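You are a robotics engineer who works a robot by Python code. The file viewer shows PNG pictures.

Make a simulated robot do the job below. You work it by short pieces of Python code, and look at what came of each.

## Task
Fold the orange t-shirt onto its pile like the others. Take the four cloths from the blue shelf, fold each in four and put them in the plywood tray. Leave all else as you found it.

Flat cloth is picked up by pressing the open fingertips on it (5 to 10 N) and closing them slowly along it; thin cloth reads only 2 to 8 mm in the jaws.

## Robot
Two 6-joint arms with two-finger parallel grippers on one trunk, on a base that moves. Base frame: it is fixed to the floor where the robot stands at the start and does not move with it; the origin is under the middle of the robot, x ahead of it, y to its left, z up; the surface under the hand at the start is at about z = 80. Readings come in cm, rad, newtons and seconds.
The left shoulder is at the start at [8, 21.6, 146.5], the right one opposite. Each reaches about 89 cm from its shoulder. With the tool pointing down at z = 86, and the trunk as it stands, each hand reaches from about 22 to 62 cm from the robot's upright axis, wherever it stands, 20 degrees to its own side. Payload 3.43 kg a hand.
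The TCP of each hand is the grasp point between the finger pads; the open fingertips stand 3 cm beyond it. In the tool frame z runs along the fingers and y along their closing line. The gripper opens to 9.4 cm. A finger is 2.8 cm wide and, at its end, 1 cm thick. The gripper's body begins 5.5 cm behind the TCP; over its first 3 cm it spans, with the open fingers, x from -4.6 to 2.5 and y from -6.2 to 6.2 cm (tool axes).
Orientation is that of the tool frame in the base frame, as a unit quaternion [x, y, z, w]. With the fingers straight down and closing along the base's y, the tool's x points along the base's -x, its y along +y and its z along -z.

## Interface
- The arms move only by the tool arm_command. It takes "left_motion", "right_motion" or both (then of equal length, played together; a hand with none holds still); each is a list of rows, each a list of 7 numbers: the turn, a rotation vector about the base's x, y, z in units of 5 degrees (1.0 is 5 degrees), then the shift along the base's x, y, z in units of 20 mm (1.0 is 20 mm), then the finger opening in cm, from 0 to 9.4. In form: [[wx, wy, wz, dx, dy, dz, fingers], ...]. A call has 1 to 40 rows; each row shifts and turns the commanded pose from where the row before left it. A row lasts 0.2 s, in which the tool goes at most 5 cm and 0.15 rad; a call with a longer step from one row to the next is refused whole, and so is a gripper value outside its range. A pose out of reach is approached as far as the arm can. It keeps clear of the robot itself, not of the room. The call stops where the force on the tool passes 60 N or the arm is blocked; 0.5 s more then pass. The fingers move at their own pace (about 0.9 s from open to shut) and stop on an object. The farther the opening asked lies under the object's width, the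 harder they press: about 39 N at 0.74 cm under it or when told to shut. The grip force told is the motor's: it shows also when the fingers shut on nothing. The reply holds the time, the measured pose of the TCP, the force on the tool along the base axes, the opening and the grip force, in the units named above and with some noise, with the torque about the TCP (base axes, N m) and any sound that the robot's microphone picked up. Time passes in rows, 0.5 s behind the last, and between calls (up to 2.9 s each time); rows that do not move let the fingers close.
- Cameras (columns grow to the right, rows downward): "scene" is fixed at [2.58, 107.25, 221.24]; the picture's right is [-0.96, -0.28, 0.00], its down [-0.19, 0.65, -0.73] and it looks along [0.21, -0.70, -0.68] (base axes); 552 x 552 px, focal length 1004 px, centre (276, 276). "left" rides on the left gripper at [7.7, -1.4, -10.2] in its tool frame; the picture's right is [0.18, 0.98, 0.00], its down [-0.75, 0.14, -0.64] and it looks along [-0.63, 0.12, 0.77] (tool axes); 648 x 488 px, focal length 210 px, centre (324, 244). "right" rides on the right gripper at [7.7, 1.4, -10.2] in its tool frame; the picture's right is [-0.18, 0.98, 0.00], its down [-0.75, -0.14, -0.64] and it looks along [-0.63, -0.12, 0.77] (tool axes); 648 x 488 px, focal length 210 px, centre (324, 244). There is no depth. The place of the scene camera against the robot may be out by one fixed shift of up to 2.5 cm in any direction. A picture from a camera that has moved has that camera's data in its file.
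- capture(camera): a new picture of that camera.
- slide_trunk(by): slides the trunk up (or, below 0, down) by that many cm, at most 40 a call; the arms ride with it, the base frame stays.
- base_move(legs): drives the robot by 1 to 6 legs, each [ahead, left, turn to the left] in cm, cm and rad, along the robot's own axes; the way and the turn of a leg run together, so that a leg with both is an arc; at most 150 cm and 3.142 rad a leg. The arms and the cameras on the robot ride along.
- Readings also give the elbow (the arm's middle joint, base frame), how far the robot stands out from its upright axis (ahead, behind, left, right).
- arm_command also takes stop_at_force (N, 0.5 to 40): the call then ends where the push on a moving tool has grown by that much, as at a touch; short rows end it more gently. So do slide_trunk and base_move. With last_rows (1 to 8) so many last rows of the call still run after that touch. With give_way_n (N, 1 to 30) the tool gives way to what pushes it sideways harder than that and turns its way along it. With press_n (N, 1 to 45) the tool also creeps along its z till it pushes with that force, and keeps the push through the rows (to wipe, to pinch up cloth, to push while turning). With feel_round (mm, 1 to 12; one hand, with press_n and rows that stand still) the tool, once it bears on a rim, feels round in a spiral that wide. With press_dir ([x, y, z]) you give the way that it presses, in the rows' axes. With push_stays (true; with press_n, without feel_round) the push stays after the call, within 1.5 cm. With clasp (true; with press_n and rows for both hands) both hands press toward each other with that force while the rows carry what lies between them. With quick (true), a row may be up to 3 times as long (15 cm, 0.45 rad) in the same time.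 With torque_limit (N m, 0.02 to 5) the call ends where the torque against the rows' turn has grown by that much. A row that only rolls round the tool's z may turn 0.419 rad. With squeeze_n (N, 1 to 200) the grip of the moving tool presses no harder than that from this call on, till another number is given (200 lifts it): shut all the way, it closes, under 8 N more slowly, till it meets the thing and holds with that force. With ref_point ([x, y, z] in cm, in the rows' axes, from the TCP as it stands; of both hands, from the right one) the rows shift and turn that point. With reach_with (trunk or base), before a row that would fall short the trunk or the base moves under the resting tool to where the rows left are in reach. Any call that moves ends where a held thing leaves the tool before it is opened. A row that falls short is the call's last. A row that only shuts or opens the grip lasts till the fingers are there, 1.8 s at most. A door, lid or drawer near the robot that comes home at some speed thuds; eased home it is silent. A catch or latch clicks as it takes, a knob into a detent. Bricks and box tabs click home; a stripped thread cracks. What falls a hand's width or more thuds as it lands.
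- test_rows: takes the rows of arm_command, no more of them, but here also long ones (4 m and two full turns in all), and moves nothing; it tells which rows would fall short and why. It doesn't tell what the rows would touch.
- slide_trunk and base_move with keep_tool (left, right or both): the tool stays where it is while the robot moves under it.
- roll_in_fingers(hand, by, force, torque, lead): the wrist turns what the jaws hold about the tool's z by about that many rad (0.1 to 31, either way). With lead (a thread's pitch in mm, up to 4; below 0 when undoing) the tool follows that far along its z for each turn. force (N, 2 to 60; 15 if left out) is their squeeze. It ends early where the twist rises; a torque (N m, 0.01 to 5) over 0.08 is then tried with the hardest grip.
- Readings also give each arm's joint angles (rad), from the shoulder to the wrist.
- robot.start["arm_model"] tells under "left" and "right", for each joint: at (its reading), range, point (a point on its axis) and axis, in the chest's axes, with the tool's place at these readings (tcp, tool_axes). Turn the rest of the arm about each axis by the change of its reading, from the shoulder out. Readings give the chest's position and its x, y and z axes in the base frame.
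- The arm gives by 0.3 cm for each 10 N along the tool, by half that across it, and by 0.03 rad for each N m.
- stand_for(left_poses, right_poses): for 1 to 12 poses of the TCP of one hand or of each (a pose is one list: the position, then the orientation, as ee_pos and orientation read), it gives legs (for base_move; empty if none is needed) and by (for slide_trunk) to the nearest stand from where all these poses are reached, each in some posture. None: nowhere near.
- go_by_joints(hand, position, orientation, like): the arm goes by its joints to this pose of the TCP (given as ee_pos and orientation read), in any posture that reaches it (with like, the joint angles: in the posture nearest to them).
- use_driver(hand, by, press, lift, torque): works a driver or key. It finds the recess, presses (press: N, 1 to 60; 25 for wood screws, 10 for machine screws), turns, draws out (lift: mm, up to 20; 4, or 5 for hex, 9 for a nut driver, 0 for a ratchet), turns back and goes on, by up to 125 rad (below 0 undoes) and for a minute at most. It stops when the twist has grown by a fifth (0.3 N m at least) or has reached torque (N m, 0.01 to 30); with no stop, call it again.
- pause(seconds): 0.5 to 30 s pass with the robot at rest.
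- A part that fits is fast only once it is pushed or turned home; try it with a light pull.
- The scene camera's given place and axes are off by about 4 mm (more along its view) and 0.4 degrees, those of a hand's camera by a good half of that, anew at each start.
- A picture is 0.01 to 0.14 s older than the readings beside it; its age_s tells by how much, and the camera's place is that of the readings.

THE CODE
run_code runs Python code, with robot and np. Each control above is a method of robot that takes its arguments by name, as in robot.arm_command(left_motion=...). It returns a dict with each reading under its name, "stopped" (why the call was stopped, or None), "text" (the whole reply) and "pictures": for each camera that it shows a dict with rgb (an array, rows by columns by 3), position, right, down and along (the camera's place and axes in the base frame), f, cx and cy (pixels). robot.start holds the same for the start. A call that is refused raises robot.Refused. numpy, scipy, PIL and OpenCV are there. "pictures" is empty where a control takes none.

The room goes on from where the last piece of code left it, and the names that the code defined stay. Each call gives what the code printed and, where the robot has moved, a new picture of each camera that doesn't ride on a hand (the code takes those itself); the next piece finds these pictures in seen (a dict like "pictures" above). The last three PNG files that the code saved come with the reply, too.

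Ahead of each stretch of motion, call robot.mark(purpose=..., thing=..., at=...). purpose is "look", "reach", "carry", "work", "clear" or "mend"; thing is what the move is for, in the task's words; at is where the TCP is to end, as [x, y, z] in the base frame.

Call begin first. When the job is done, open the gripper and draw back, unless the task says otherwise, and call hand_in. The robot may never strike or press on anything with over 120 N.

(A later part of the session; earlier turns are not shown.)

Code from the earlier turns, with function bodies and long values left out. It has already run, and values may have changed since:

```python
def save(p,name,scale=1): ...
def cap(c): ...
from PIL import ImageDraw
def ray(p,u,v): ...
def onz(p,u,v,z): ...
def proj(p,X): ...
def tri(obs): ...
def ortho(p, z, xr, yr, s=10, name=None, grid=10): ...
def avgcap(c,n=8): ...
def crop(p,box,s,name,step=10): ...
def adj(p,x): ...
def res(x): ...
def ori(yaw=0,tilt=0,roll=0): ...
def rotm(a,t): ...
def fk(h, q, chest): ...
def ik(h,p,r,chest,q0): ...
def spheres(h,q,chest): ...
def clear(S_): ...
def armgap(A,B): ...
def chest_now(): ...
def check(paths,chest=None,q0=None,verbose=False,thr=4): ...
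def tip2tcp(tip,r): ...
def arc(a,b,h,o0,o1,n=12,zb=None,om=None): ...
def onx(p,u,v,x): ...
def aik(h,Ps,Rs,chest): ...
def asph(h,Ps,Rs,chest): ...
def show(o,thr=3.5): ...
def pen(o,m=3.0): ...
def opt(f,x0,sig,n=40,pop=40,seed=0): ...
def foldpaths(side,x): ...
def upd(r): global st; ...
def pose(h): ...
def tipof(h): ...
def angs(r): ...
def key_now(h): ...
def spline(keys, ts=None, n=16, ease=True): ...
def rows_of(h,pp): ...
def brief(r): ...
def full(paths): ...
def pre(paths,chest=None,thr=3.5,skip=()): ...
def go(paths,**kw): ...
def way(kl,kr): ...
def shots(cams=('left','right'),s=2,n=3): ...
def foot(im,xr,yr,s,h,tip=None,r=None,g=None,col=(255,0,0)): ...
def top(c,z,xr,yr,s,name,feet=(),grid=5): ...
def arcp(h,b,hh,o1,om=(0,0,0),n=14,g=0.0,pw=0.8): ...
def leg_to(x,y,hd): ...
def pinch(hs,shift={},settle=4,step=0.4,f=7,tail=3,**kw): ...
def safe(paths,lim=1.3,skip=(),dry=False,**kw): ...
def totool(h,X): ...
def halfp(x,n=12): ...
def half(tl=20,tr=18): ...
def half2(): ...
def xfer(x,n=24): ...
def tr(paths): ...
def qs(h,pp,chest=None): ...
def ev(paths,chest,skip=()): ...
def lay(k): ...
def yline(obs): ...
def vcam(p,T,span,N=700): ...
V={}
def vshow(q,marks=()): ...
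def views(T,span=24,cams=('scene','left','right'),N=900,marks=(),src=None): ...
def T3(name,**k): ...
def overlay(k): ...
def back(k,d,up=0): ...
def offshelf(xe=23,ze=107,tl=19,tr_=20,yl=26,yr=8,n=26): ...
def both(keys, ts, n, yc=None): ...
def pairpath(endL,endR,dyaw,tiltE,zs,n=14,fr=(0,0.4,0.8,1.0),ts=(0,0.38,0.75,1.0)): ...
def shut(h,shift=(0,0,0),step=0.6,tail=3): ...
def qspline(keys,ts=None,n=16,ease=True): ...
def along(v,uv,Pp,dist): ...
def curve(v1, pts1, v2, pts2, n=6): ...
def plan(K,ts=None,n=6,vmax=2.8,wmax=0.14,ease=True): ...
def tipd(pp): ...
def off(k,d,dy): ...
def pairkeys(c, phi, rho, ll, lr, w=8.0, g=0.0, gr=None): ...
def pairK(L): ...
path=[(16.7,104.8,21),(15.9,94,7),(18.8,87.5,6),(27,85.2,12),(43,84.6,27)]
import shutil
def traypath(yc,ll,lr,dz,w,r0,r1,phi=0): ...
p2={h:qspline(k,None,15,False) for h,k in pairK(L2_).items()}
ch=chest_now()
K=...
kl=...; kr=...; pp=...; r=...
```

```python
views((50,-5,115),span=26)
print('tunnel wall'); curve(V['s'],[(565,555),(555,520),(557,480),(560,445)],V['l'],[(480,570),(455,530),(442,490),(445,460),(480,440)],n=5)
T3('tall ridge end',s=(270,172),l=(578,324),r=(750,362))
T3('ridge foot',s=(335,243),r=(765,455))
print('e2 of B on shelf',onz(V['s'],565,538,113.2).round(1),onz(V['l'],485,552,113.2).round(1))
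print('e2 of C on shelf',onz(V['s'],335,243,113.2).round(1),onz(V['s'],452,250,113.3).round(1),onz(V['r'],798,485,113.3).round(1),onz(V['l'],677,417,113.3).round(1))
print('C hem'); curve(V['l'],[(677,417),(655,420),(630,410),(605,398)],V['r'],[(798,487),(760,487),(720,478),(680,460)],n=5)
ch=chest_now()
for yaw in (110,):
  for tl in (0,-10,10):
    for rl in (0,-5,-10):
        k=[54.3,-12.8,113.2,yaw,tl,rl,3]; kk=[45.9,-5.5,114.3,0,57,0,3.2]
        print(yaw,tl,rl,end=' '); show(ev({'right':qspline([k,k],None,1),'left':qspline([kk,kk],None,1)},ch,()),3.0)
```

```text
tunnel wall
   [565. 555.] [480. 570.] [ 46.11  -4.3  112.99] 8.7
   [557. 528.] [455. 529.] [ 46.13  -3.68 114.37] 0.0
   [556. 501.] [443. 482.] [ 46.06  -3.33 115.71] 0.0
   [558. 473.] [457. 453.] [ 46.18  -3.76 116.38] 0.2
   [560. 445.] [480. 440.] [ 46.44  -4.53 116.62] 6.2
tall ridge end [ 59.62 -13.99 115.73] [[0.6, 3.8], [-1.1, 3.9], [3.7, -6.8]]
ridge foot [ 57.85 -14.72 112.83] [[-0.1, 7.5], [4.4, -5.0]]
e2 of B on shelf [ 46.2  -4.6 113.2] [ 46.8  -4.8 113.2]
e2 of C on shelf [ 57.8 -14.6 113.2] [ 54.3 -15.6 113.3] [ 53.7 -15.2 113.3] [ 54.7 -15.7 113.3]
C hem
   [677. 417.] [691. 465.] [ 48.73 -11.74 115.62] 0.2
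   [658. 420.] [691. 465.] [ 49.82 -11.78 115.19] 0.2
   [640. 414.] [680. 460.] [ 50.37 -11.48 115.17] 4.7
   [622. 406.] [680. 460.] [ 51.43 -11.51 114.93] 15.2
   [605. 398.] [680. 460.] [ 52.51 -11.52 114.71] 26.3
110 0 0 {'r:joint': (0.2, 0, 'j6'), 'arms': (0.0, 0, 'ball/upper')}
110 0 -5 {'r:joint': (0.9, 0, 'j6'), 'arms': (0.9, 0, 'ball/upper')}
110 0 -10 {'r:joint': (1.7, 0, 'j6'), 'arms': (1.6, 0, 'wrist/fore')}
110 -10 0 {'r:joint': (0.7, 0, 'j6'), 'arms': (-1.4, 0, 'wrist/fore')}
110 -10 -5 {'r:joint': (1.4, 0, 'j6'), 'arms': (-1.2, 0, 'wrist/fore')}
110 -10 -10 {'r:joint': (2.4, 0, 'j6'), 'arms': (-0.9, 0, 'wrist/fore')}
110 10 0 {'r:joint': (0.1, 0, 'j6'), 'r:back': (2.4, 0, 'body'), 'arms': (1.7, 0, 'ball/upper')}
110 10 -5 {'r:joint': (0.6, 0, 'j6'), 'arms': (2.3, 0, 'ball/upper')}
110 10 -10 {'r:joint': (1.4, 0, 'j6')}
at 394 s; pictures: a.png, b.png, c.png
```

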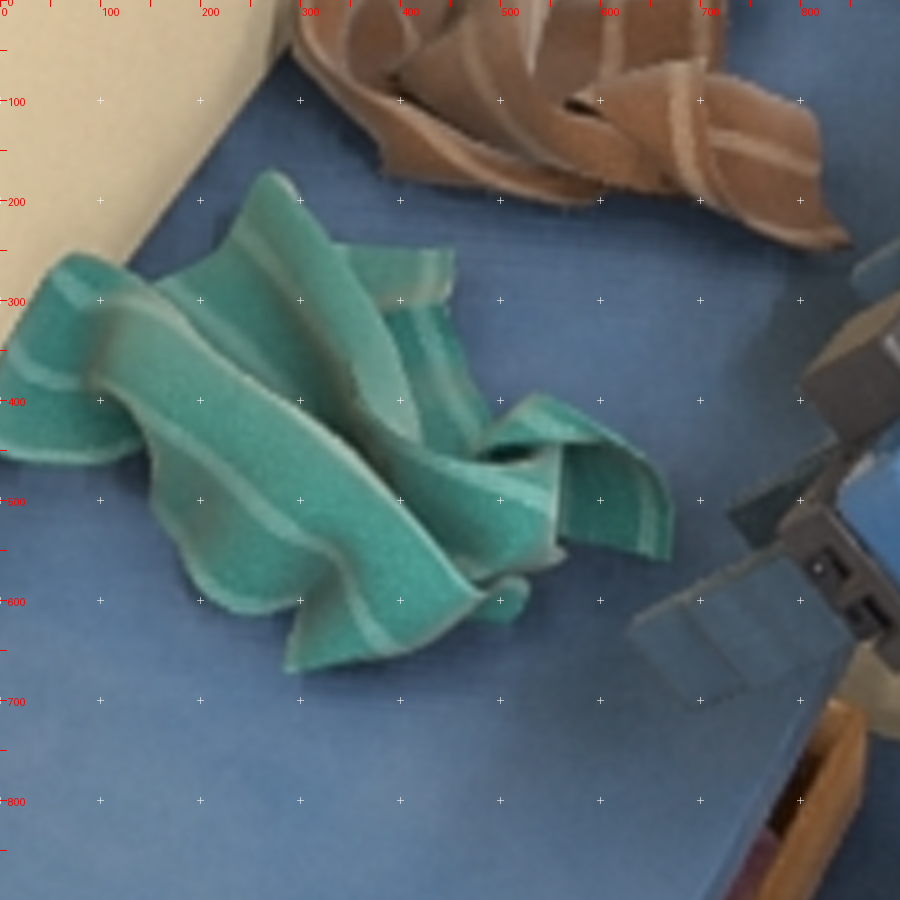

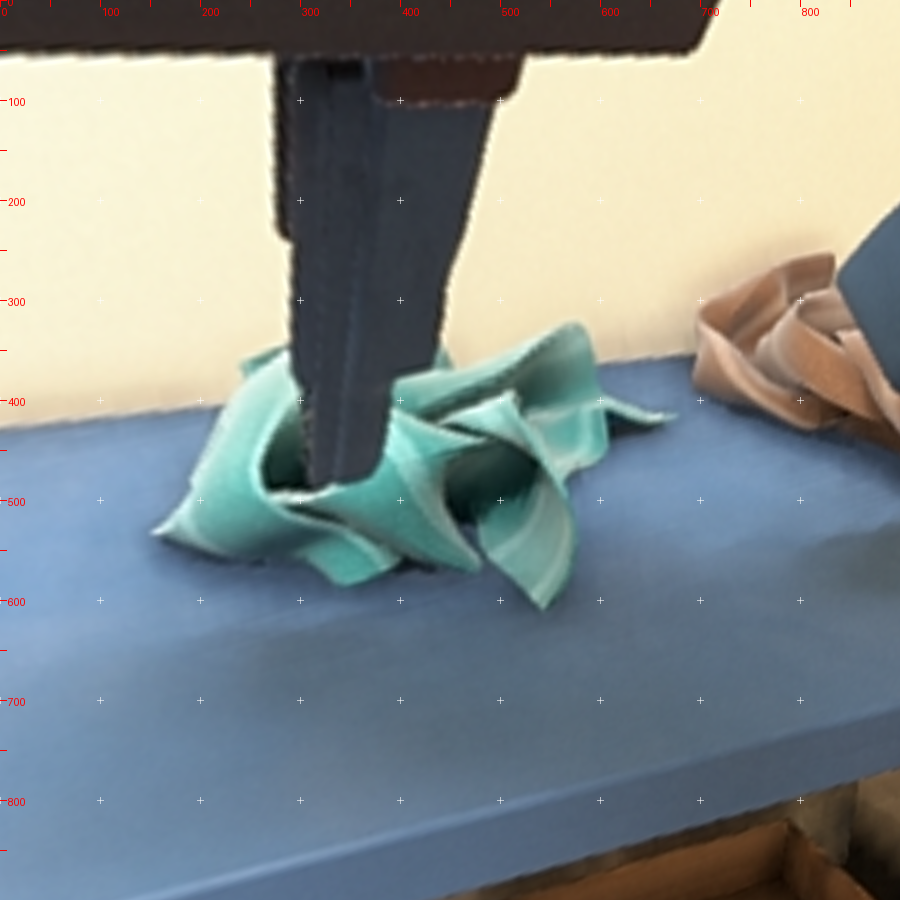

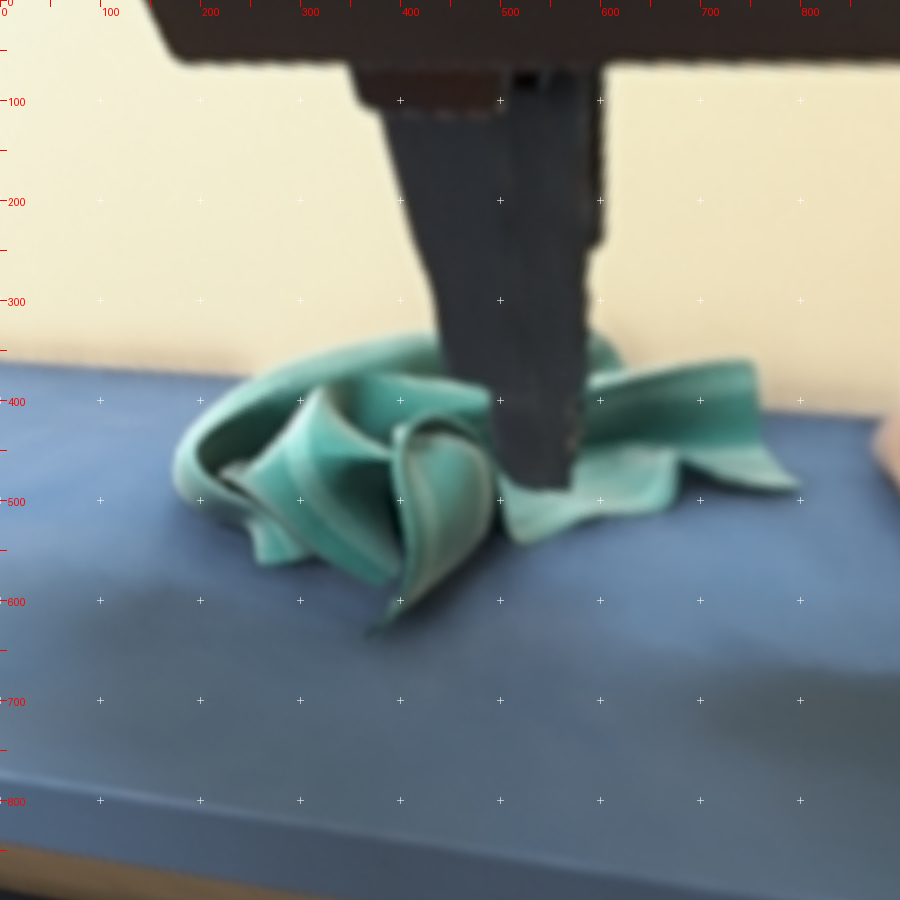

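```python
for ch in [(-12,5,150.2,0),(-15,7,150.2,0),(-17,7,150.2,0)]:
  print(ch)
  for tl,ly in ((8,-15),(14,-15),(14,-25)):
        k=[54.3,-13.0,113.3,109,tl,1.0,3]; kk=[45.7,-5.5,114.3,ly,55,0,3.2]
        print('  ',tl,ly,end=' '); show(ev({'right':qspline([k,k],None,1),'left':qspline([kk,kk],None,1)},ch,()),3.0)
  Kd={'left':[[x,29.8,z,-90,-15,r,0] for x,z,r in path],'right':[[x,6.5,z,90,-1,-r,0] for x,z,r in path]}
  print('   draw',end=' '); show(ev({h:qspline(k,None,12) for h,k in Kd.items()},ch,('table',)))
  L=[((28.6,18,80.7),90,0,30,9,7.5),((28.5,18,86),90,0,30,9,7.5),((27.8,17,90.7),78,5,30,9,7.5),((28.3,12.5,93),42,20,30,9,7.5),((33,8,96),3,42,30,9,7.5)]
  print('   lift',end=' '); show(ev({h:qspline(k,None,25) for h,k in pairK(L).items()},ch,('table',)))
  print('   tray',end=' '); show(ev(p2,(ch[0],ch[1],130,0),('table',)))
```

```text
(-12, 5, 150.2, 0)
   8 -15 {'r:joint': (-0.1, 0, 'j6'), 'r:back': (2.3, 0, 'body')}
   14 -15 {'r:joint': (-0.1, 0, 'j6'), 'r:back': (1.9, 0, 'body')}
   14 -25 {'r:joint': (-0.1, 0, 'j6'), 'r:back': (1.9, 0, 'body')}
   draw {'l:joint': (0.3, 0, 'j4'), 'r:joint': (1.8, 0, 'j6'), 'r:in:joint': (-1.8, 0, 'j1')}
   lift {'r:reach': (2.0, 0, ''), 'r:shelf': (3.3, 14, 'cam'), 'arms': (1.9, 15, 'body/body'), 'r:in:joint': (3.3, 25, 'j1')}
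   tray {'l:tray': (3.2, 15, 'body'), 'l:pile': (2.0, 15, 'body'), 'r:side': (1.8, 13, 'cam'), 'r:pile': (3.2, 15, 'body'), 'arms': (2.1, 13, 'body/body')}
(-15, 7, 150.2, 0)
   8 -15 {'r:joint': (2.0, 0, 'j6'), 'r:back': (2.3, 0, 'body')}
   14 -15 {'r:joint': (2.2, 0, 'j6'), 'r:back': (1.9, 0, 'body')}
   14 -25 {'r:joint': (2.2, 0, 'j6'), 'r:back': (1.9, 0, 'body')}
   draw {'l:joint': (1.4, 0, 'j4'), 'r:joint': (2.6, 0, 'j6'), 'r:in:joint': (1.0, 0, 'j1')}
   lift {'r:reach': (1.5, 0, ''), 'r:shelf': (3.3, 14, 'cam'), 'arms': (1.9, 15, 'body/body')}
   tray {'l:reach': (2.3, 3, ''), 'l:tray': (3.2, 15, 'body'), 'l:pile': (2.0, 15, 'body'), 'r:side': (1.8, 13, 'cam'), 'r:pile': (3.2, 15, 'body'), 'arms': (2.1, 13, 'body/body')}
(-17, 7, 150.2, 0)
   8 -15 {'r:reach': (2.2, 0, ''), 'r:back': (2.3, 0, 'body')}
   14 -15 {'r:reach': (1.2, 0, ''), 'r:back': (1.9, 0, 'body')}
   14 -25 {'r:reach': (1.2, 0, ''), 'r:back': (1.9, 0, 'body')}
   draw {'l:joint': (2.2, 0, 'j4'), 'r:joint': (2.8, 0, 'j6'), 'r:in:joint': (2.2, 0, 'j1')}
   lift {'r:reach': (0.4, 0, ''), 'r:shelf': (3.3, 14, 'cam'), 'arms': (1.9, 15, 'body/body')}
   tray {'l:reach': (0.8, 3, ''), 'l:tray': (3.2, 15, 'body'), 'l:pile': (2.0, 15, 'body'), 'r:side': (1.8, 13, 'cam'), 'r:pile': (3.2, 15, 'body'), 'arms': (2.1, 13, 'body/body')}
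at 394 s; pictures: none, as the robot has not moved
```

```python
robot.mark(purpose='reach',thing='green cloth',at=[54.3,-13.5,119.0])
r=upd(robot.base_move(legs=[leg_to(-15,7.5,0)])); brief(r)
kl,kr=key_now('left'),key_now('right')
gB=[45.75,-5.55,114.35,-13,55,0,2.8]
gC=[54.25,-13.3,113.35,109,10,1.0,3.0]
K={'left':[kl,[39.5,0.5,119.5,-12,49,0,3.5],back(gB,5.0)],'right':[kr,[46,-13,121.5,55,22,-12,3.6],[53.2,-13.6,119.5,102,12,-1,3.0],[54.25,-13.3,116.6,109,10,1.0,3.0]]}
pp=plan(K,{'left':[0,1.5,3],'right':[0,1.3,2.4,3]},n=14,vmax=2.6,wmax=0.145)
r=safe(pp)
if r:
    shots(['scene','left','right'],n=5)
    views((54,-13.5,114.5),span=12)
```

```text
t 395.9 stopped: None chest [-15.46   7.98 150.17  -0.  ]
  left tip [ 35.15   6.91 120.76] ang [-7.8 42.4 -0.2] F [0.0, -0.1, 0.9] gap 4.47 grip 0.1
  right tip [ 35.13  -9.17 120.79] ang [ 0.3 41.8  0.1] F [1.7, -0.8, -1.7] gap 4.56 grip 0.0
{'r:joint': (-1.8, 16, 'j6'), 'r:back': (2.2, 27, 'body')}
   left rows 27 max step 0.67 0.012
   right rows 27 max step 1.35 0.144
right hand would fall short: row 11, 12, 13, 14, 15, 16, 17, 18 (row 11: joint 5 at its end (1 is at the shoulder); short by 0.6 cm and 0.052 rad; another posture of the arm reaches the last pose; with reach_with the robot looks for a place from which the rows are in reach)
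NOT RUN {'r:joint': (np.float64(-1.8106648178875773), np.int64(16), 'j6'), 'test': 1}
at 396 s; pictures: scene
```

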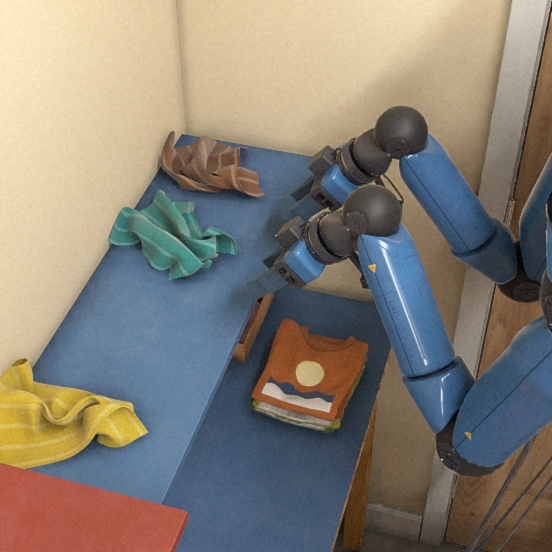

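```python
K={'left':[kl,[39.5,0.5,119.5,-12,49,0,3.5],back(gB,5.0)],'right':[kr,[45,-12.5,120,50,25,-22,3.6],[52.3,-13.5,118.5,95,12,-10,3.0],[54.25,-13.3,116.2,109,10,-1,3.0]]}
pp=plan(K,{'left':[0,1.5,3],'right':[0,1.25,2.4,3]},n=14,vmax=2.6,wmax=0.145)
r=safe(pp)
if r:
    shots(['scene','left','right'],n=5)
    views((54,-13.5,114.5),span=12)
```

```text
{'r:joint': (0.1, 18, 'j6'), 'r:back': (2.7, 24, 'body')}
   left rows 24 max step 0.76 0.013
   right rows 24 max step 1.35 0.141
NOT RUN {'r:joint': (np.float64(0.06935365726342013), np.int64(18), 'j6')}
at 396 s; pictures: scene
```

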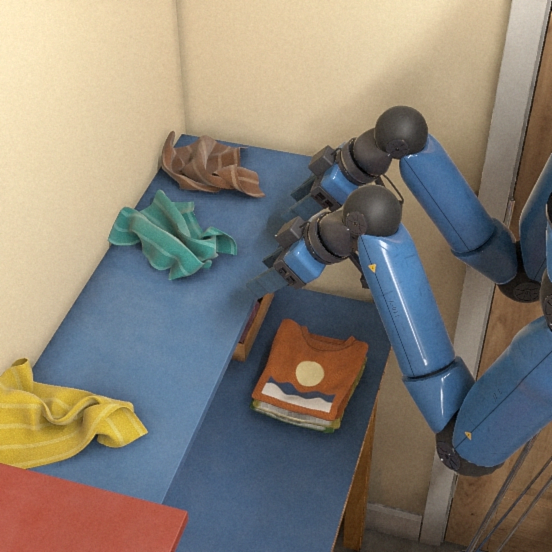

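```python
K={'left':[kl,[39.5,0.5,119.5,-12,49,0,3.5],back(gB,5.0)],'right':[kr,[45.5,-12.5,119.8,50,25,-24,3.6],[52.6,-13.5,118.2,93,12,-14,3.0],[54.25,-13.3,116.0,109,10,-2,3.0]]}
pp=plan(K,{'left':[0,1.5,3],'right':[0,1.25,2.35,3]},n=14,vmax=2.6,wmax=0.145)
r=safe(pp)
if r:
    shots(['scene','left','right'],n=5)
    views((54,-13.5,114.5),span=12)
```

```text
{'r:joint': (0.9, 20, 'j6'), 'r:back': (2.9, 23, 'body')}
   left rows 23 max step 0.79 0.014
   right rows 23 max step 1.45 0.142
t 401.0 stopped: None chest [-14.95   7.56 150.17  -0.  ]
  left tip [ 42.17  -5.04 117.07] ang [-12.7  54.6  -0.2] F [-1.3, -0.4, 1.3] gap 2.97 grip 0.1
  right tip [ 54.59 -13.7  115.76] ang [108.8   9.7  -1.7] F [0.7, -3.7, -0.1] gap 3.06 grip 0.1
  >> left joints allow a turn about the tool's z of: [3.491, -2.443]
  >> right joints allow a turn about the tool's z of: [4.887, -1.047]
at 401 s; pictures: scene, a.png, b.png, c.png
```

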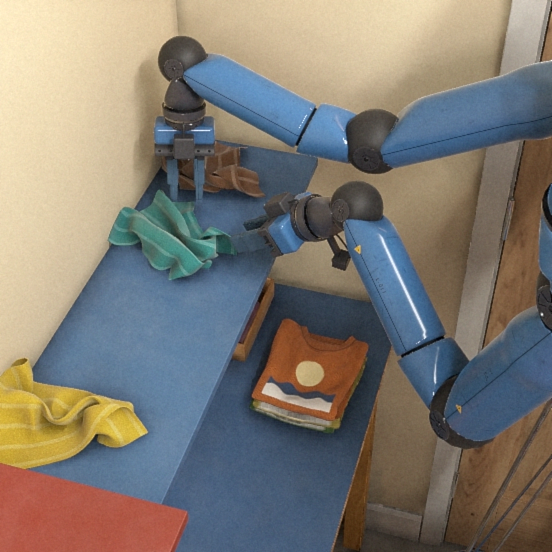

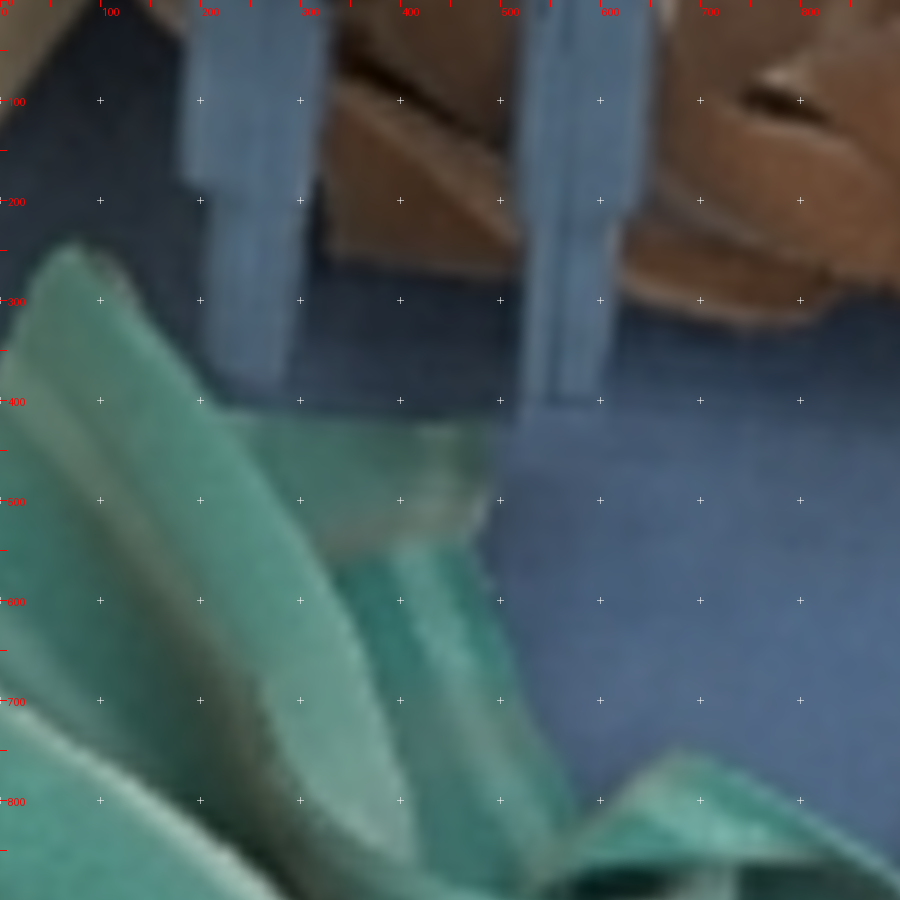

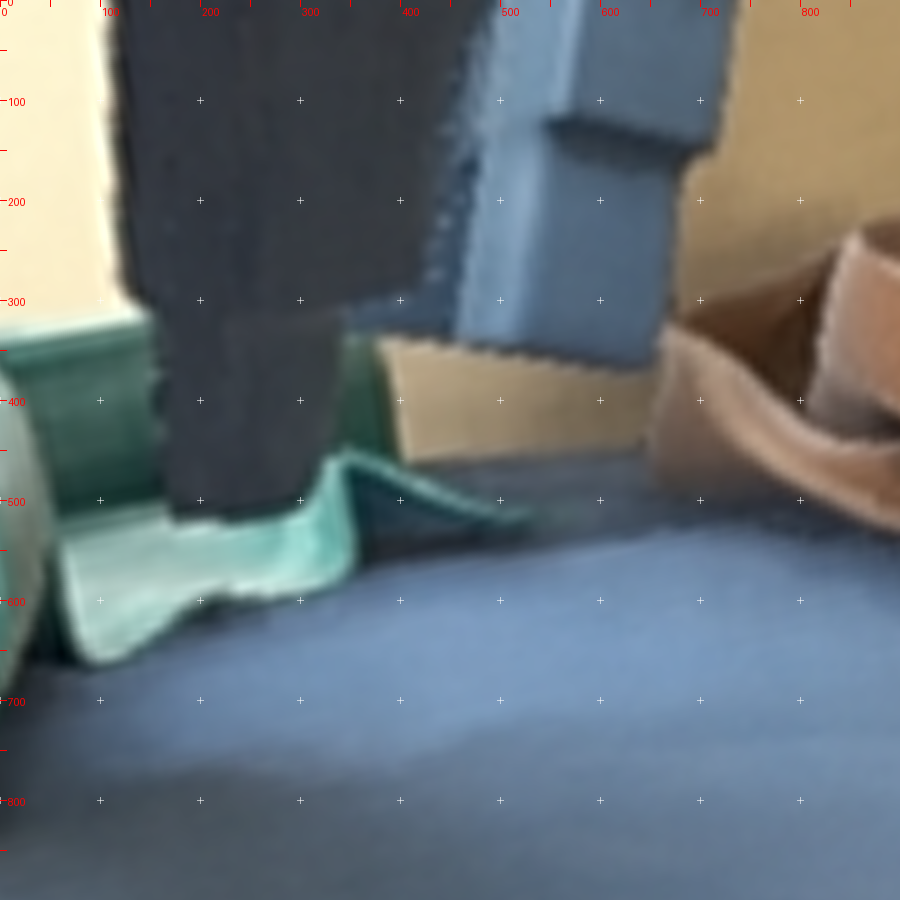

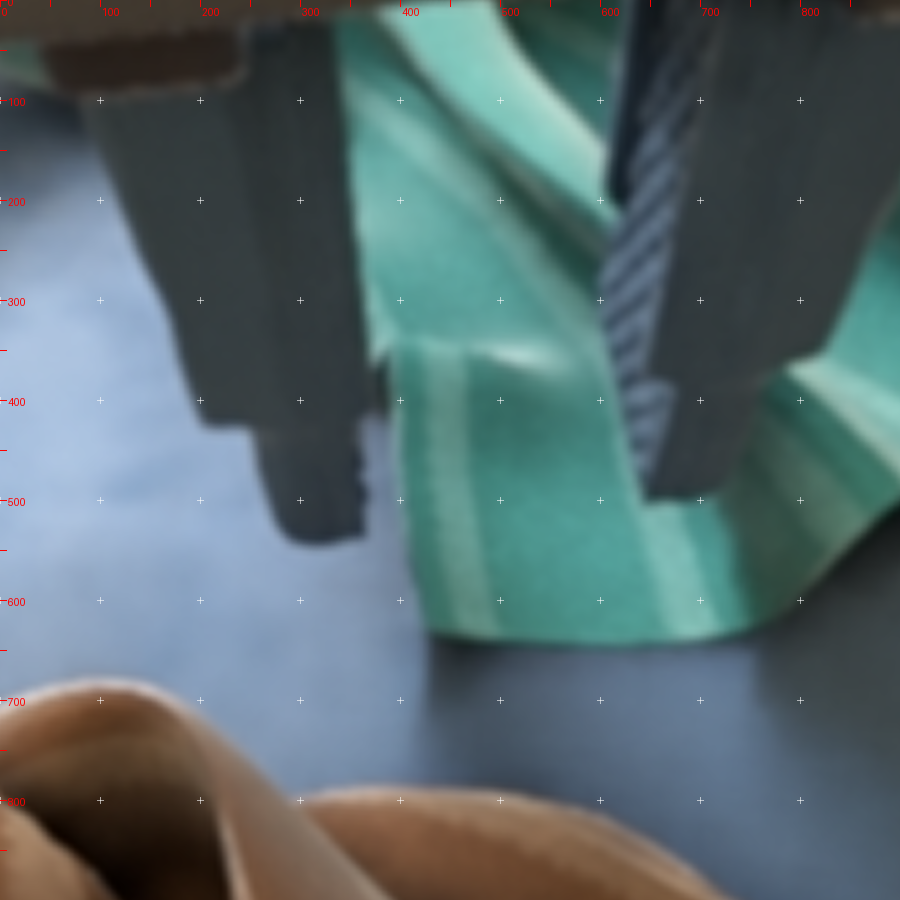

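```python
T3('C',s=(495,418),l=(530,515),r=(427,633))
T3('C lr',l=(530,515),r=(427,633))
T3('hump',l=(340,452),r=(392,340))
curve(V['r'],[(427,633),(408,540),(396,440),(392,340)],V['l'],[(530,515),(490,517),(440,497),(390,470),(340,452)],n=5)
gC=[54.6,-13.4,113.35,109,10,1.0,3.0]
top('right',113.5,(48,62),(-20,-6),60,'a.png',feet=[gC],grid=1)
views((44.5,-5.3,115),span=12,cams=('scene','left'))
shutil.copy('a.png','c.png'); top('right',113.5,(48,62),(-20,-6),60,'a.png',feet=[gC],grid=1)
```

```text
C [ 54.23 -15.3  113.45] [[-9.6, 12.0], [35.5, 2.3], [13.5, -24.5]]
C lr [ 54.27 -15.19 113.31] [[27.1, 12.2], [17.9, -25.6]]
hump [ 52.84 -11.67 114.64] [[7.4, 5.4], [3.7, -7.2]]
   [427. 633.] [530. 515.] [ 54.27 -15.19 113.31] 61.0
   [412. 561.] [530. 515.] [ 53.76 -14.63 113.56] 11.2
   [402. 487.] [482. 514.] [ 53.35 -13.69 113.73] 1.2
   [395. 414.] [423. 488.] [ 53.06 -12.76 114.17] 0.2
   [392. 340.] [357. 458.] [ 52.82 -11.79 114.63] 0.9
at 401 s; pictures: b.png, c.png, a.png
```

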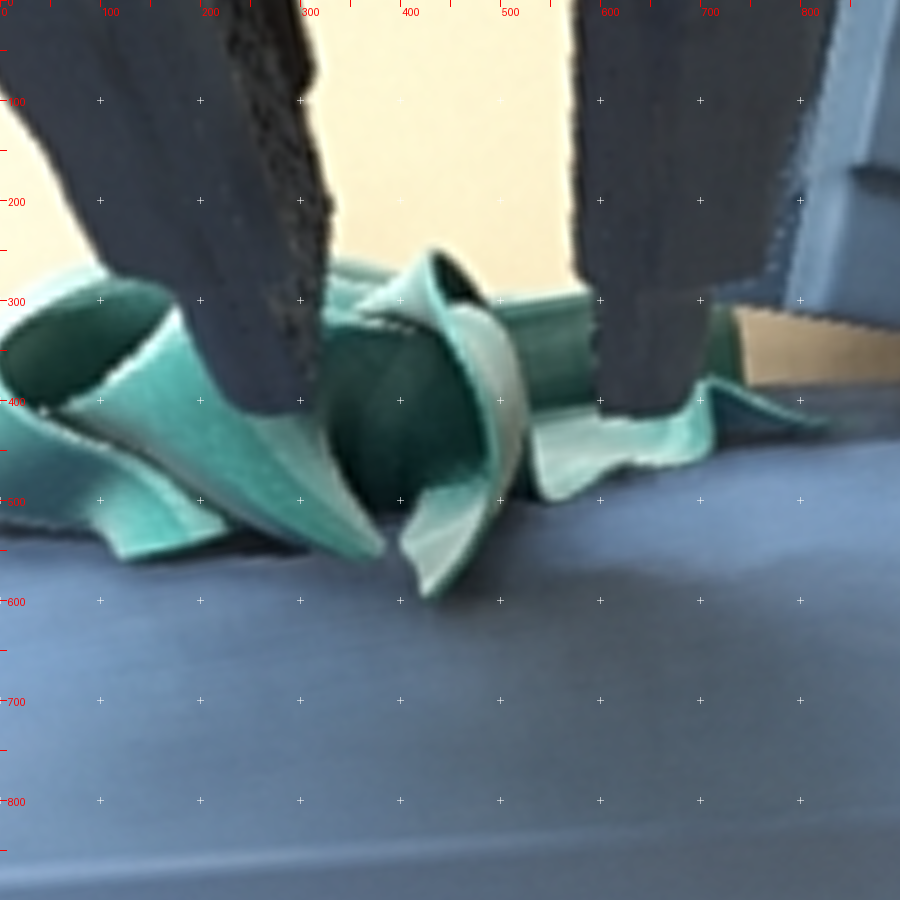

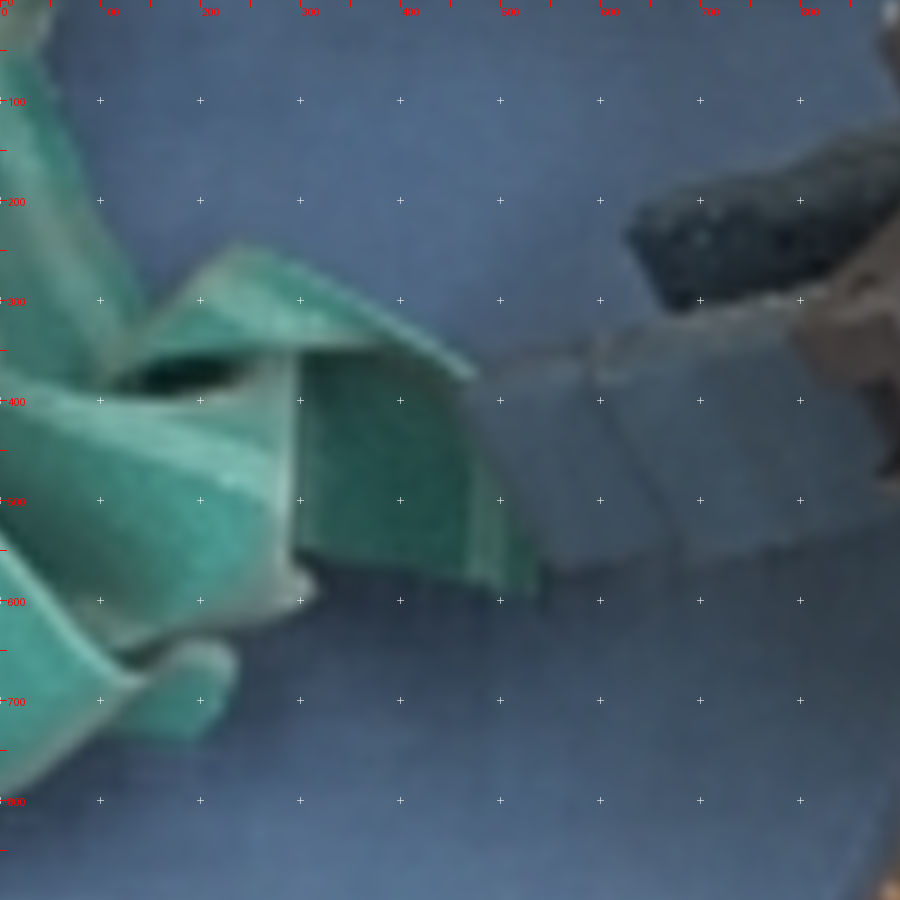

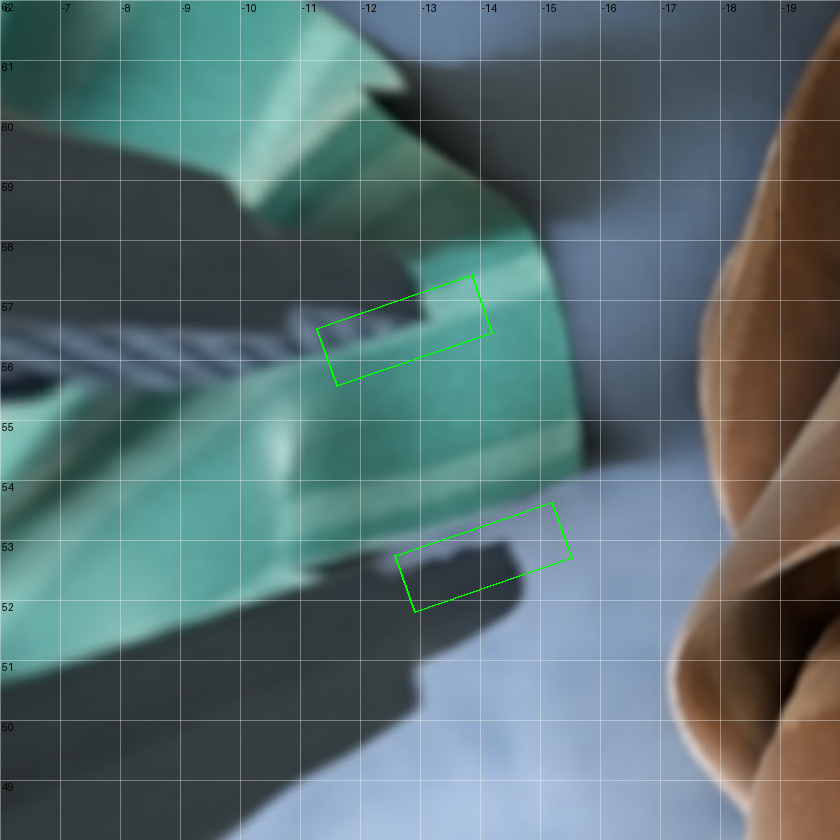

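```python
def pads(vn,keys,name):
    v=V[vn]; im=vshow(v,()); d=ImageDraw.Draw(im)
    for k in keys:
        r_=ori(*k[3:6]); t=np.array(k[:3],float)
        for sg,col in ((-1,(255,0,0)),(1,(255,255,0))):
            c=[t+r_.apply([a,sg*k[6]/2,b]) for a,b in [(-1.4,0),(1.4,0),(1.4,-3),(-1.4,-3),(-1.4,0)]]
            d.line([tuple(proj(v,np.array(p))) for p in c],fill=col,width=2)
    im.save(name)
kr=key_now('right'); gC=[54.45,-13.4,113.55,109,10,1.5,3.0]
pp=plan({'right':[kr,gC]},None,n=4)
robot.mark(purpose='reach',thing='green cloth',at=[float(v) for v in pp['right'][-1][0]])
r=safe(pp)
if r:
    r=pinch(['right'],settle=4,step=0.3,f=6,press_dir=[0,0,-1])
    shots(['scene','left','right'],n=5)
    views((54.4,-13.5,114.3),span=10)
```

```text
{'r:joint': (1.1, 0, 'j6'), 'r:back': (1.9, 4, 'body')}
   right rows 4 max step 0.69 0.017
t 402.2 stopped: None chest [-14.96   7.55 150.17  -0.  ]
  left tip [ 42.15  -5.04 117.07] ang [-12.9  54.6  -0.1] F [-1.3, -0.3, 1.3] gap 2.97 grip 0.0
  right tip [ 54.5  -13.33 113.58] ang [109.3   9.9   1.1] F [-0.2, -0.7, -0.9] gap 3.06 grip 0.0
  >> right joints allow a turn about the tool's z of: [4.887, -1.047]
t 405.5 stopped: None chest [-15.09   7.57 150.17  -0.  ]
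  left tip [ 42.07  -5.02 117.13] ang [-12.9  54.8  -0. ] F [-1.5, 0.0, 0.4] gap 2.97 grip 0.1
  right tip [ 54.46 -13.37 113.38] ang [109.1  10.2   1.2] F [-1.6, -0.7, 6.0] gap 0.21 grip 38.4
  >> right joints allow a turn about the tool's z of: [4.887, -1.047]
at 406 s; pictures: scene, a.png, b.png, c.png
```

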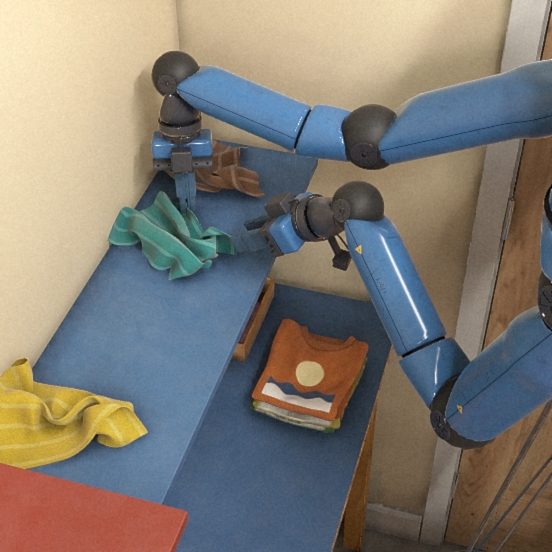

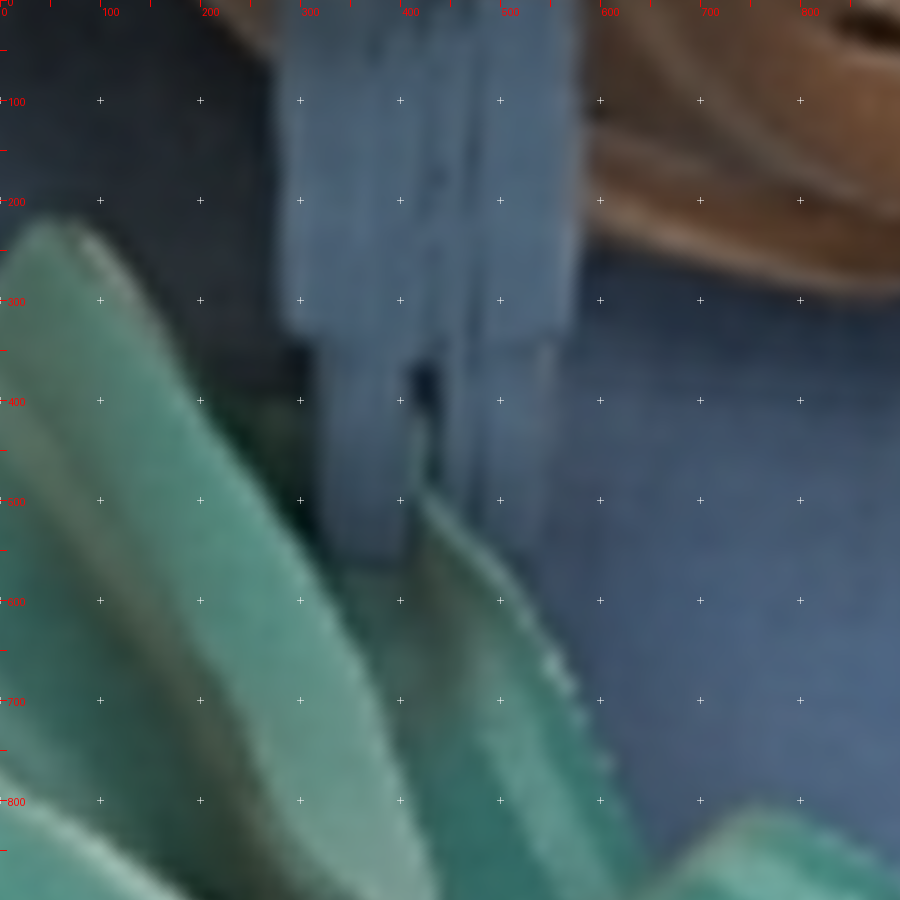

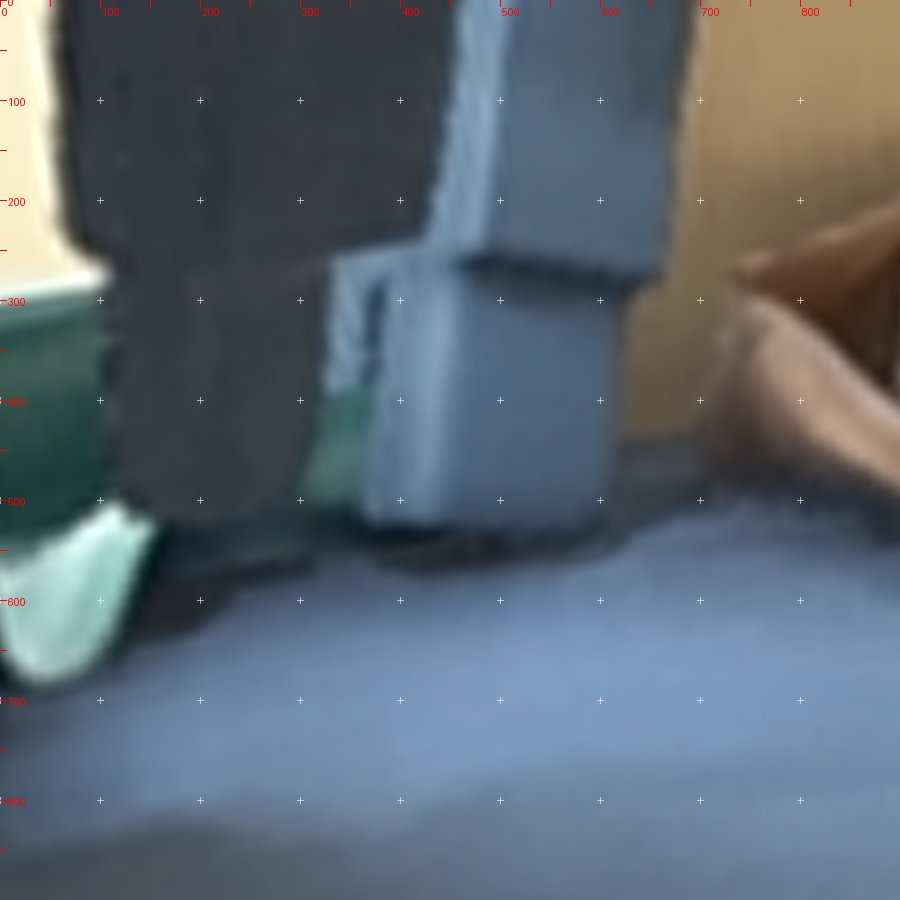

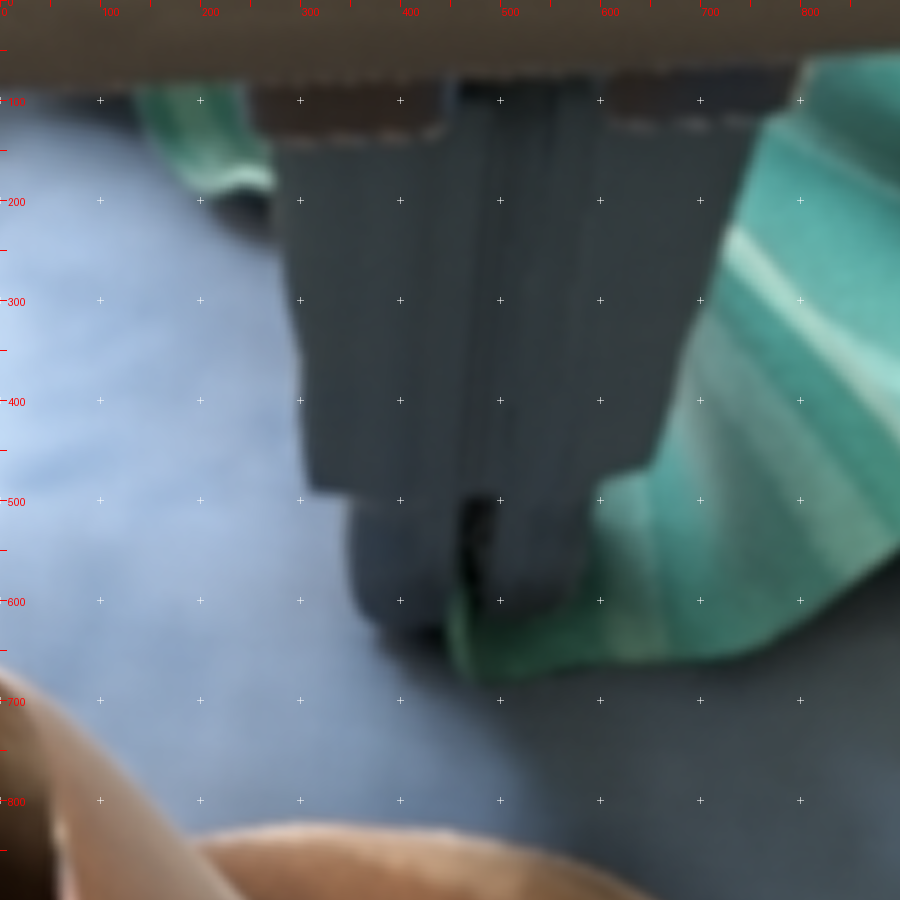

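```python
views((44.5,-5.3,115),span=10)
gB=[45.75,-5.55,114.35,-13,55,0,2.8]
pads('s',[gB],'a.png'); pads('l',[gB],'b.png'); pads('r',[gB],'c.png')
```

```text
at 406 s; pictures: a.png, b.png, c.png
```

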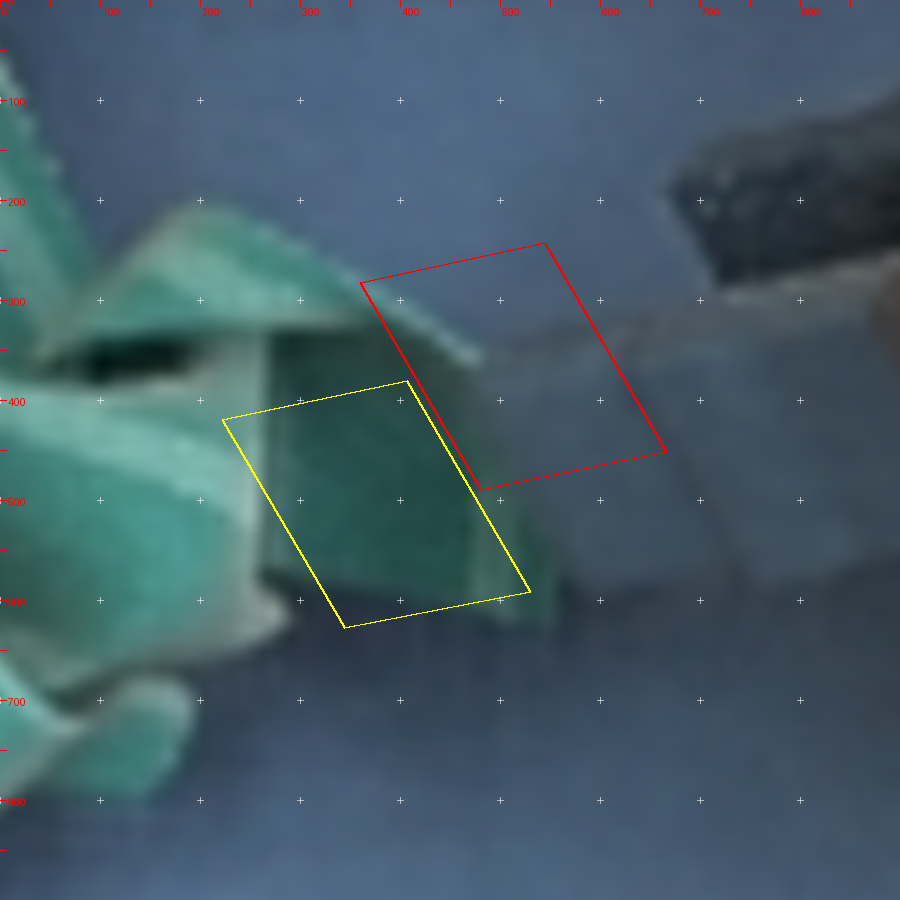

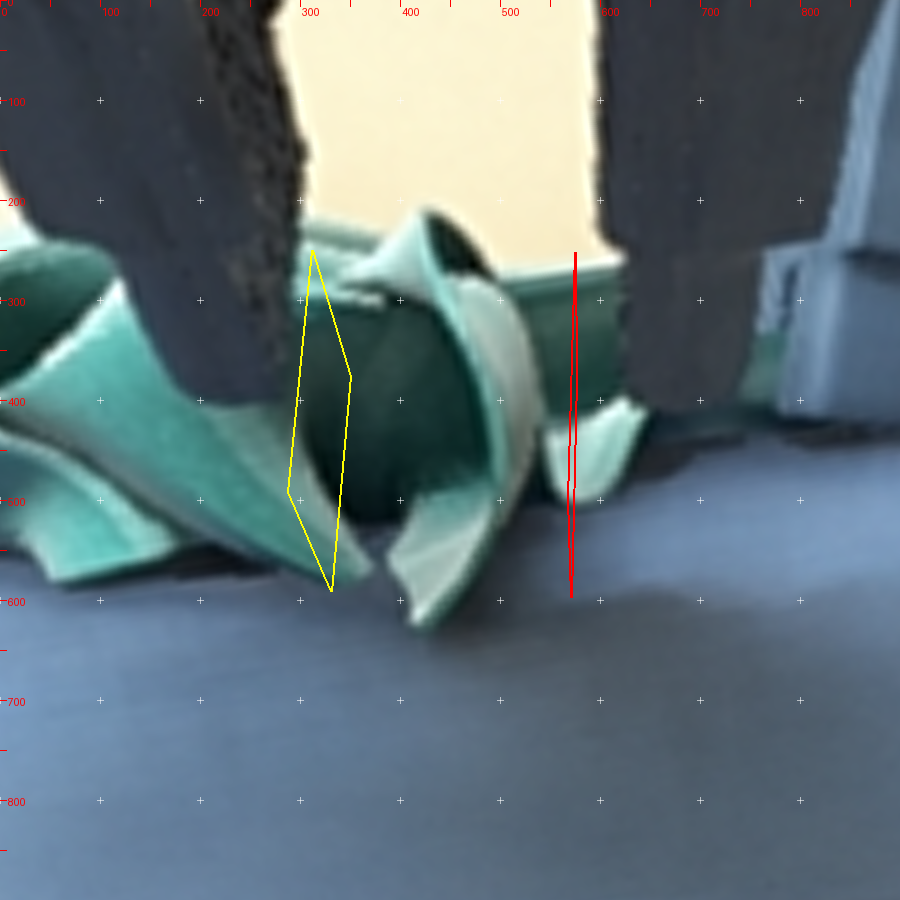

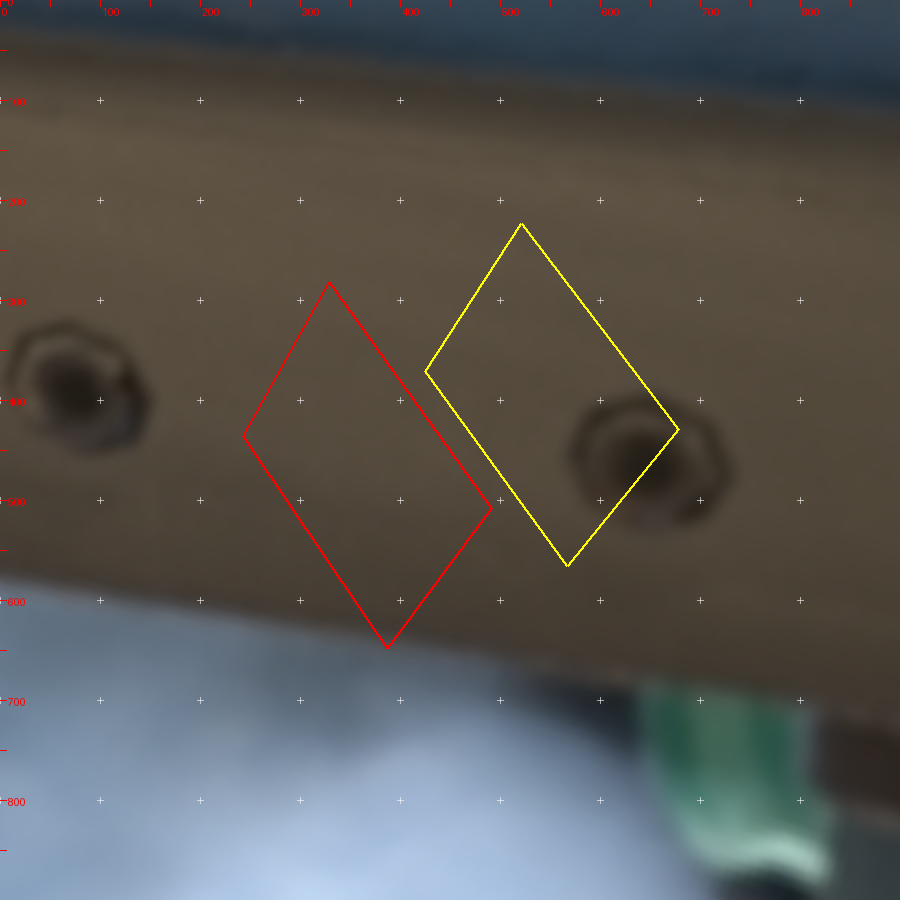

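```python
kl=key_now('left')
pp=plan({'left':[kl,gB]},None,n=5)
robot.mark(purpose='reach',thing='green cloth',at=[float(v) for v in pp['left'][-1][0]])
r=safe(pp,lim=1.0)
if r:
    r=shut('left',step=0.5)
    shots(['scene','left','right'],n=5)
    views((45.5,-5.5,115),span=12)
```

```text
{'r:joint': (2.2, 0, 'j6'), 'r:reach': (3.5, 0, ''), 'r:back': (2.0, 0, 'body')}
   left rows 5 max step 1.21 0.001
t 407.0 stopped: None chest [-15.09   7.57 150.17  -0.  ]
  left tip [ 45.78  -5.57 114.3 ] ang [-12.9  54.8  -0. ] F [-2.7, 0.4, 2.8] gap 2.97 grip 0.0
  right tip [ 54.45 -13.37 113.38] ang [109.1  10.2   1.2] F [-1.1, -0.8, 5.4] gap 0.21 grip 38.4
  >> left joints allow a turn about the tool's z of: [3.491, -2.443]
t 409.8 stopped: None chest [-15.1    7.58 150.17  -0.  ]
  left tip [ 45.76  -5.59 114.34] ang [-13.   55.1   0. ] F [-2.0, 1.5, 2.8] gap 0.21 grip 27.6
  right tip [ 54.45 -13.36 113.38] ang [109.1  10.2   1.2] F [-0.7, -0.9, 5.0] gap 0.21 grip 38.9
  >> left joints allow a turn about the tool's z of: [3.491, -2.443]
at 410 s; pictures: scene, a.png, b.png, c.png
```

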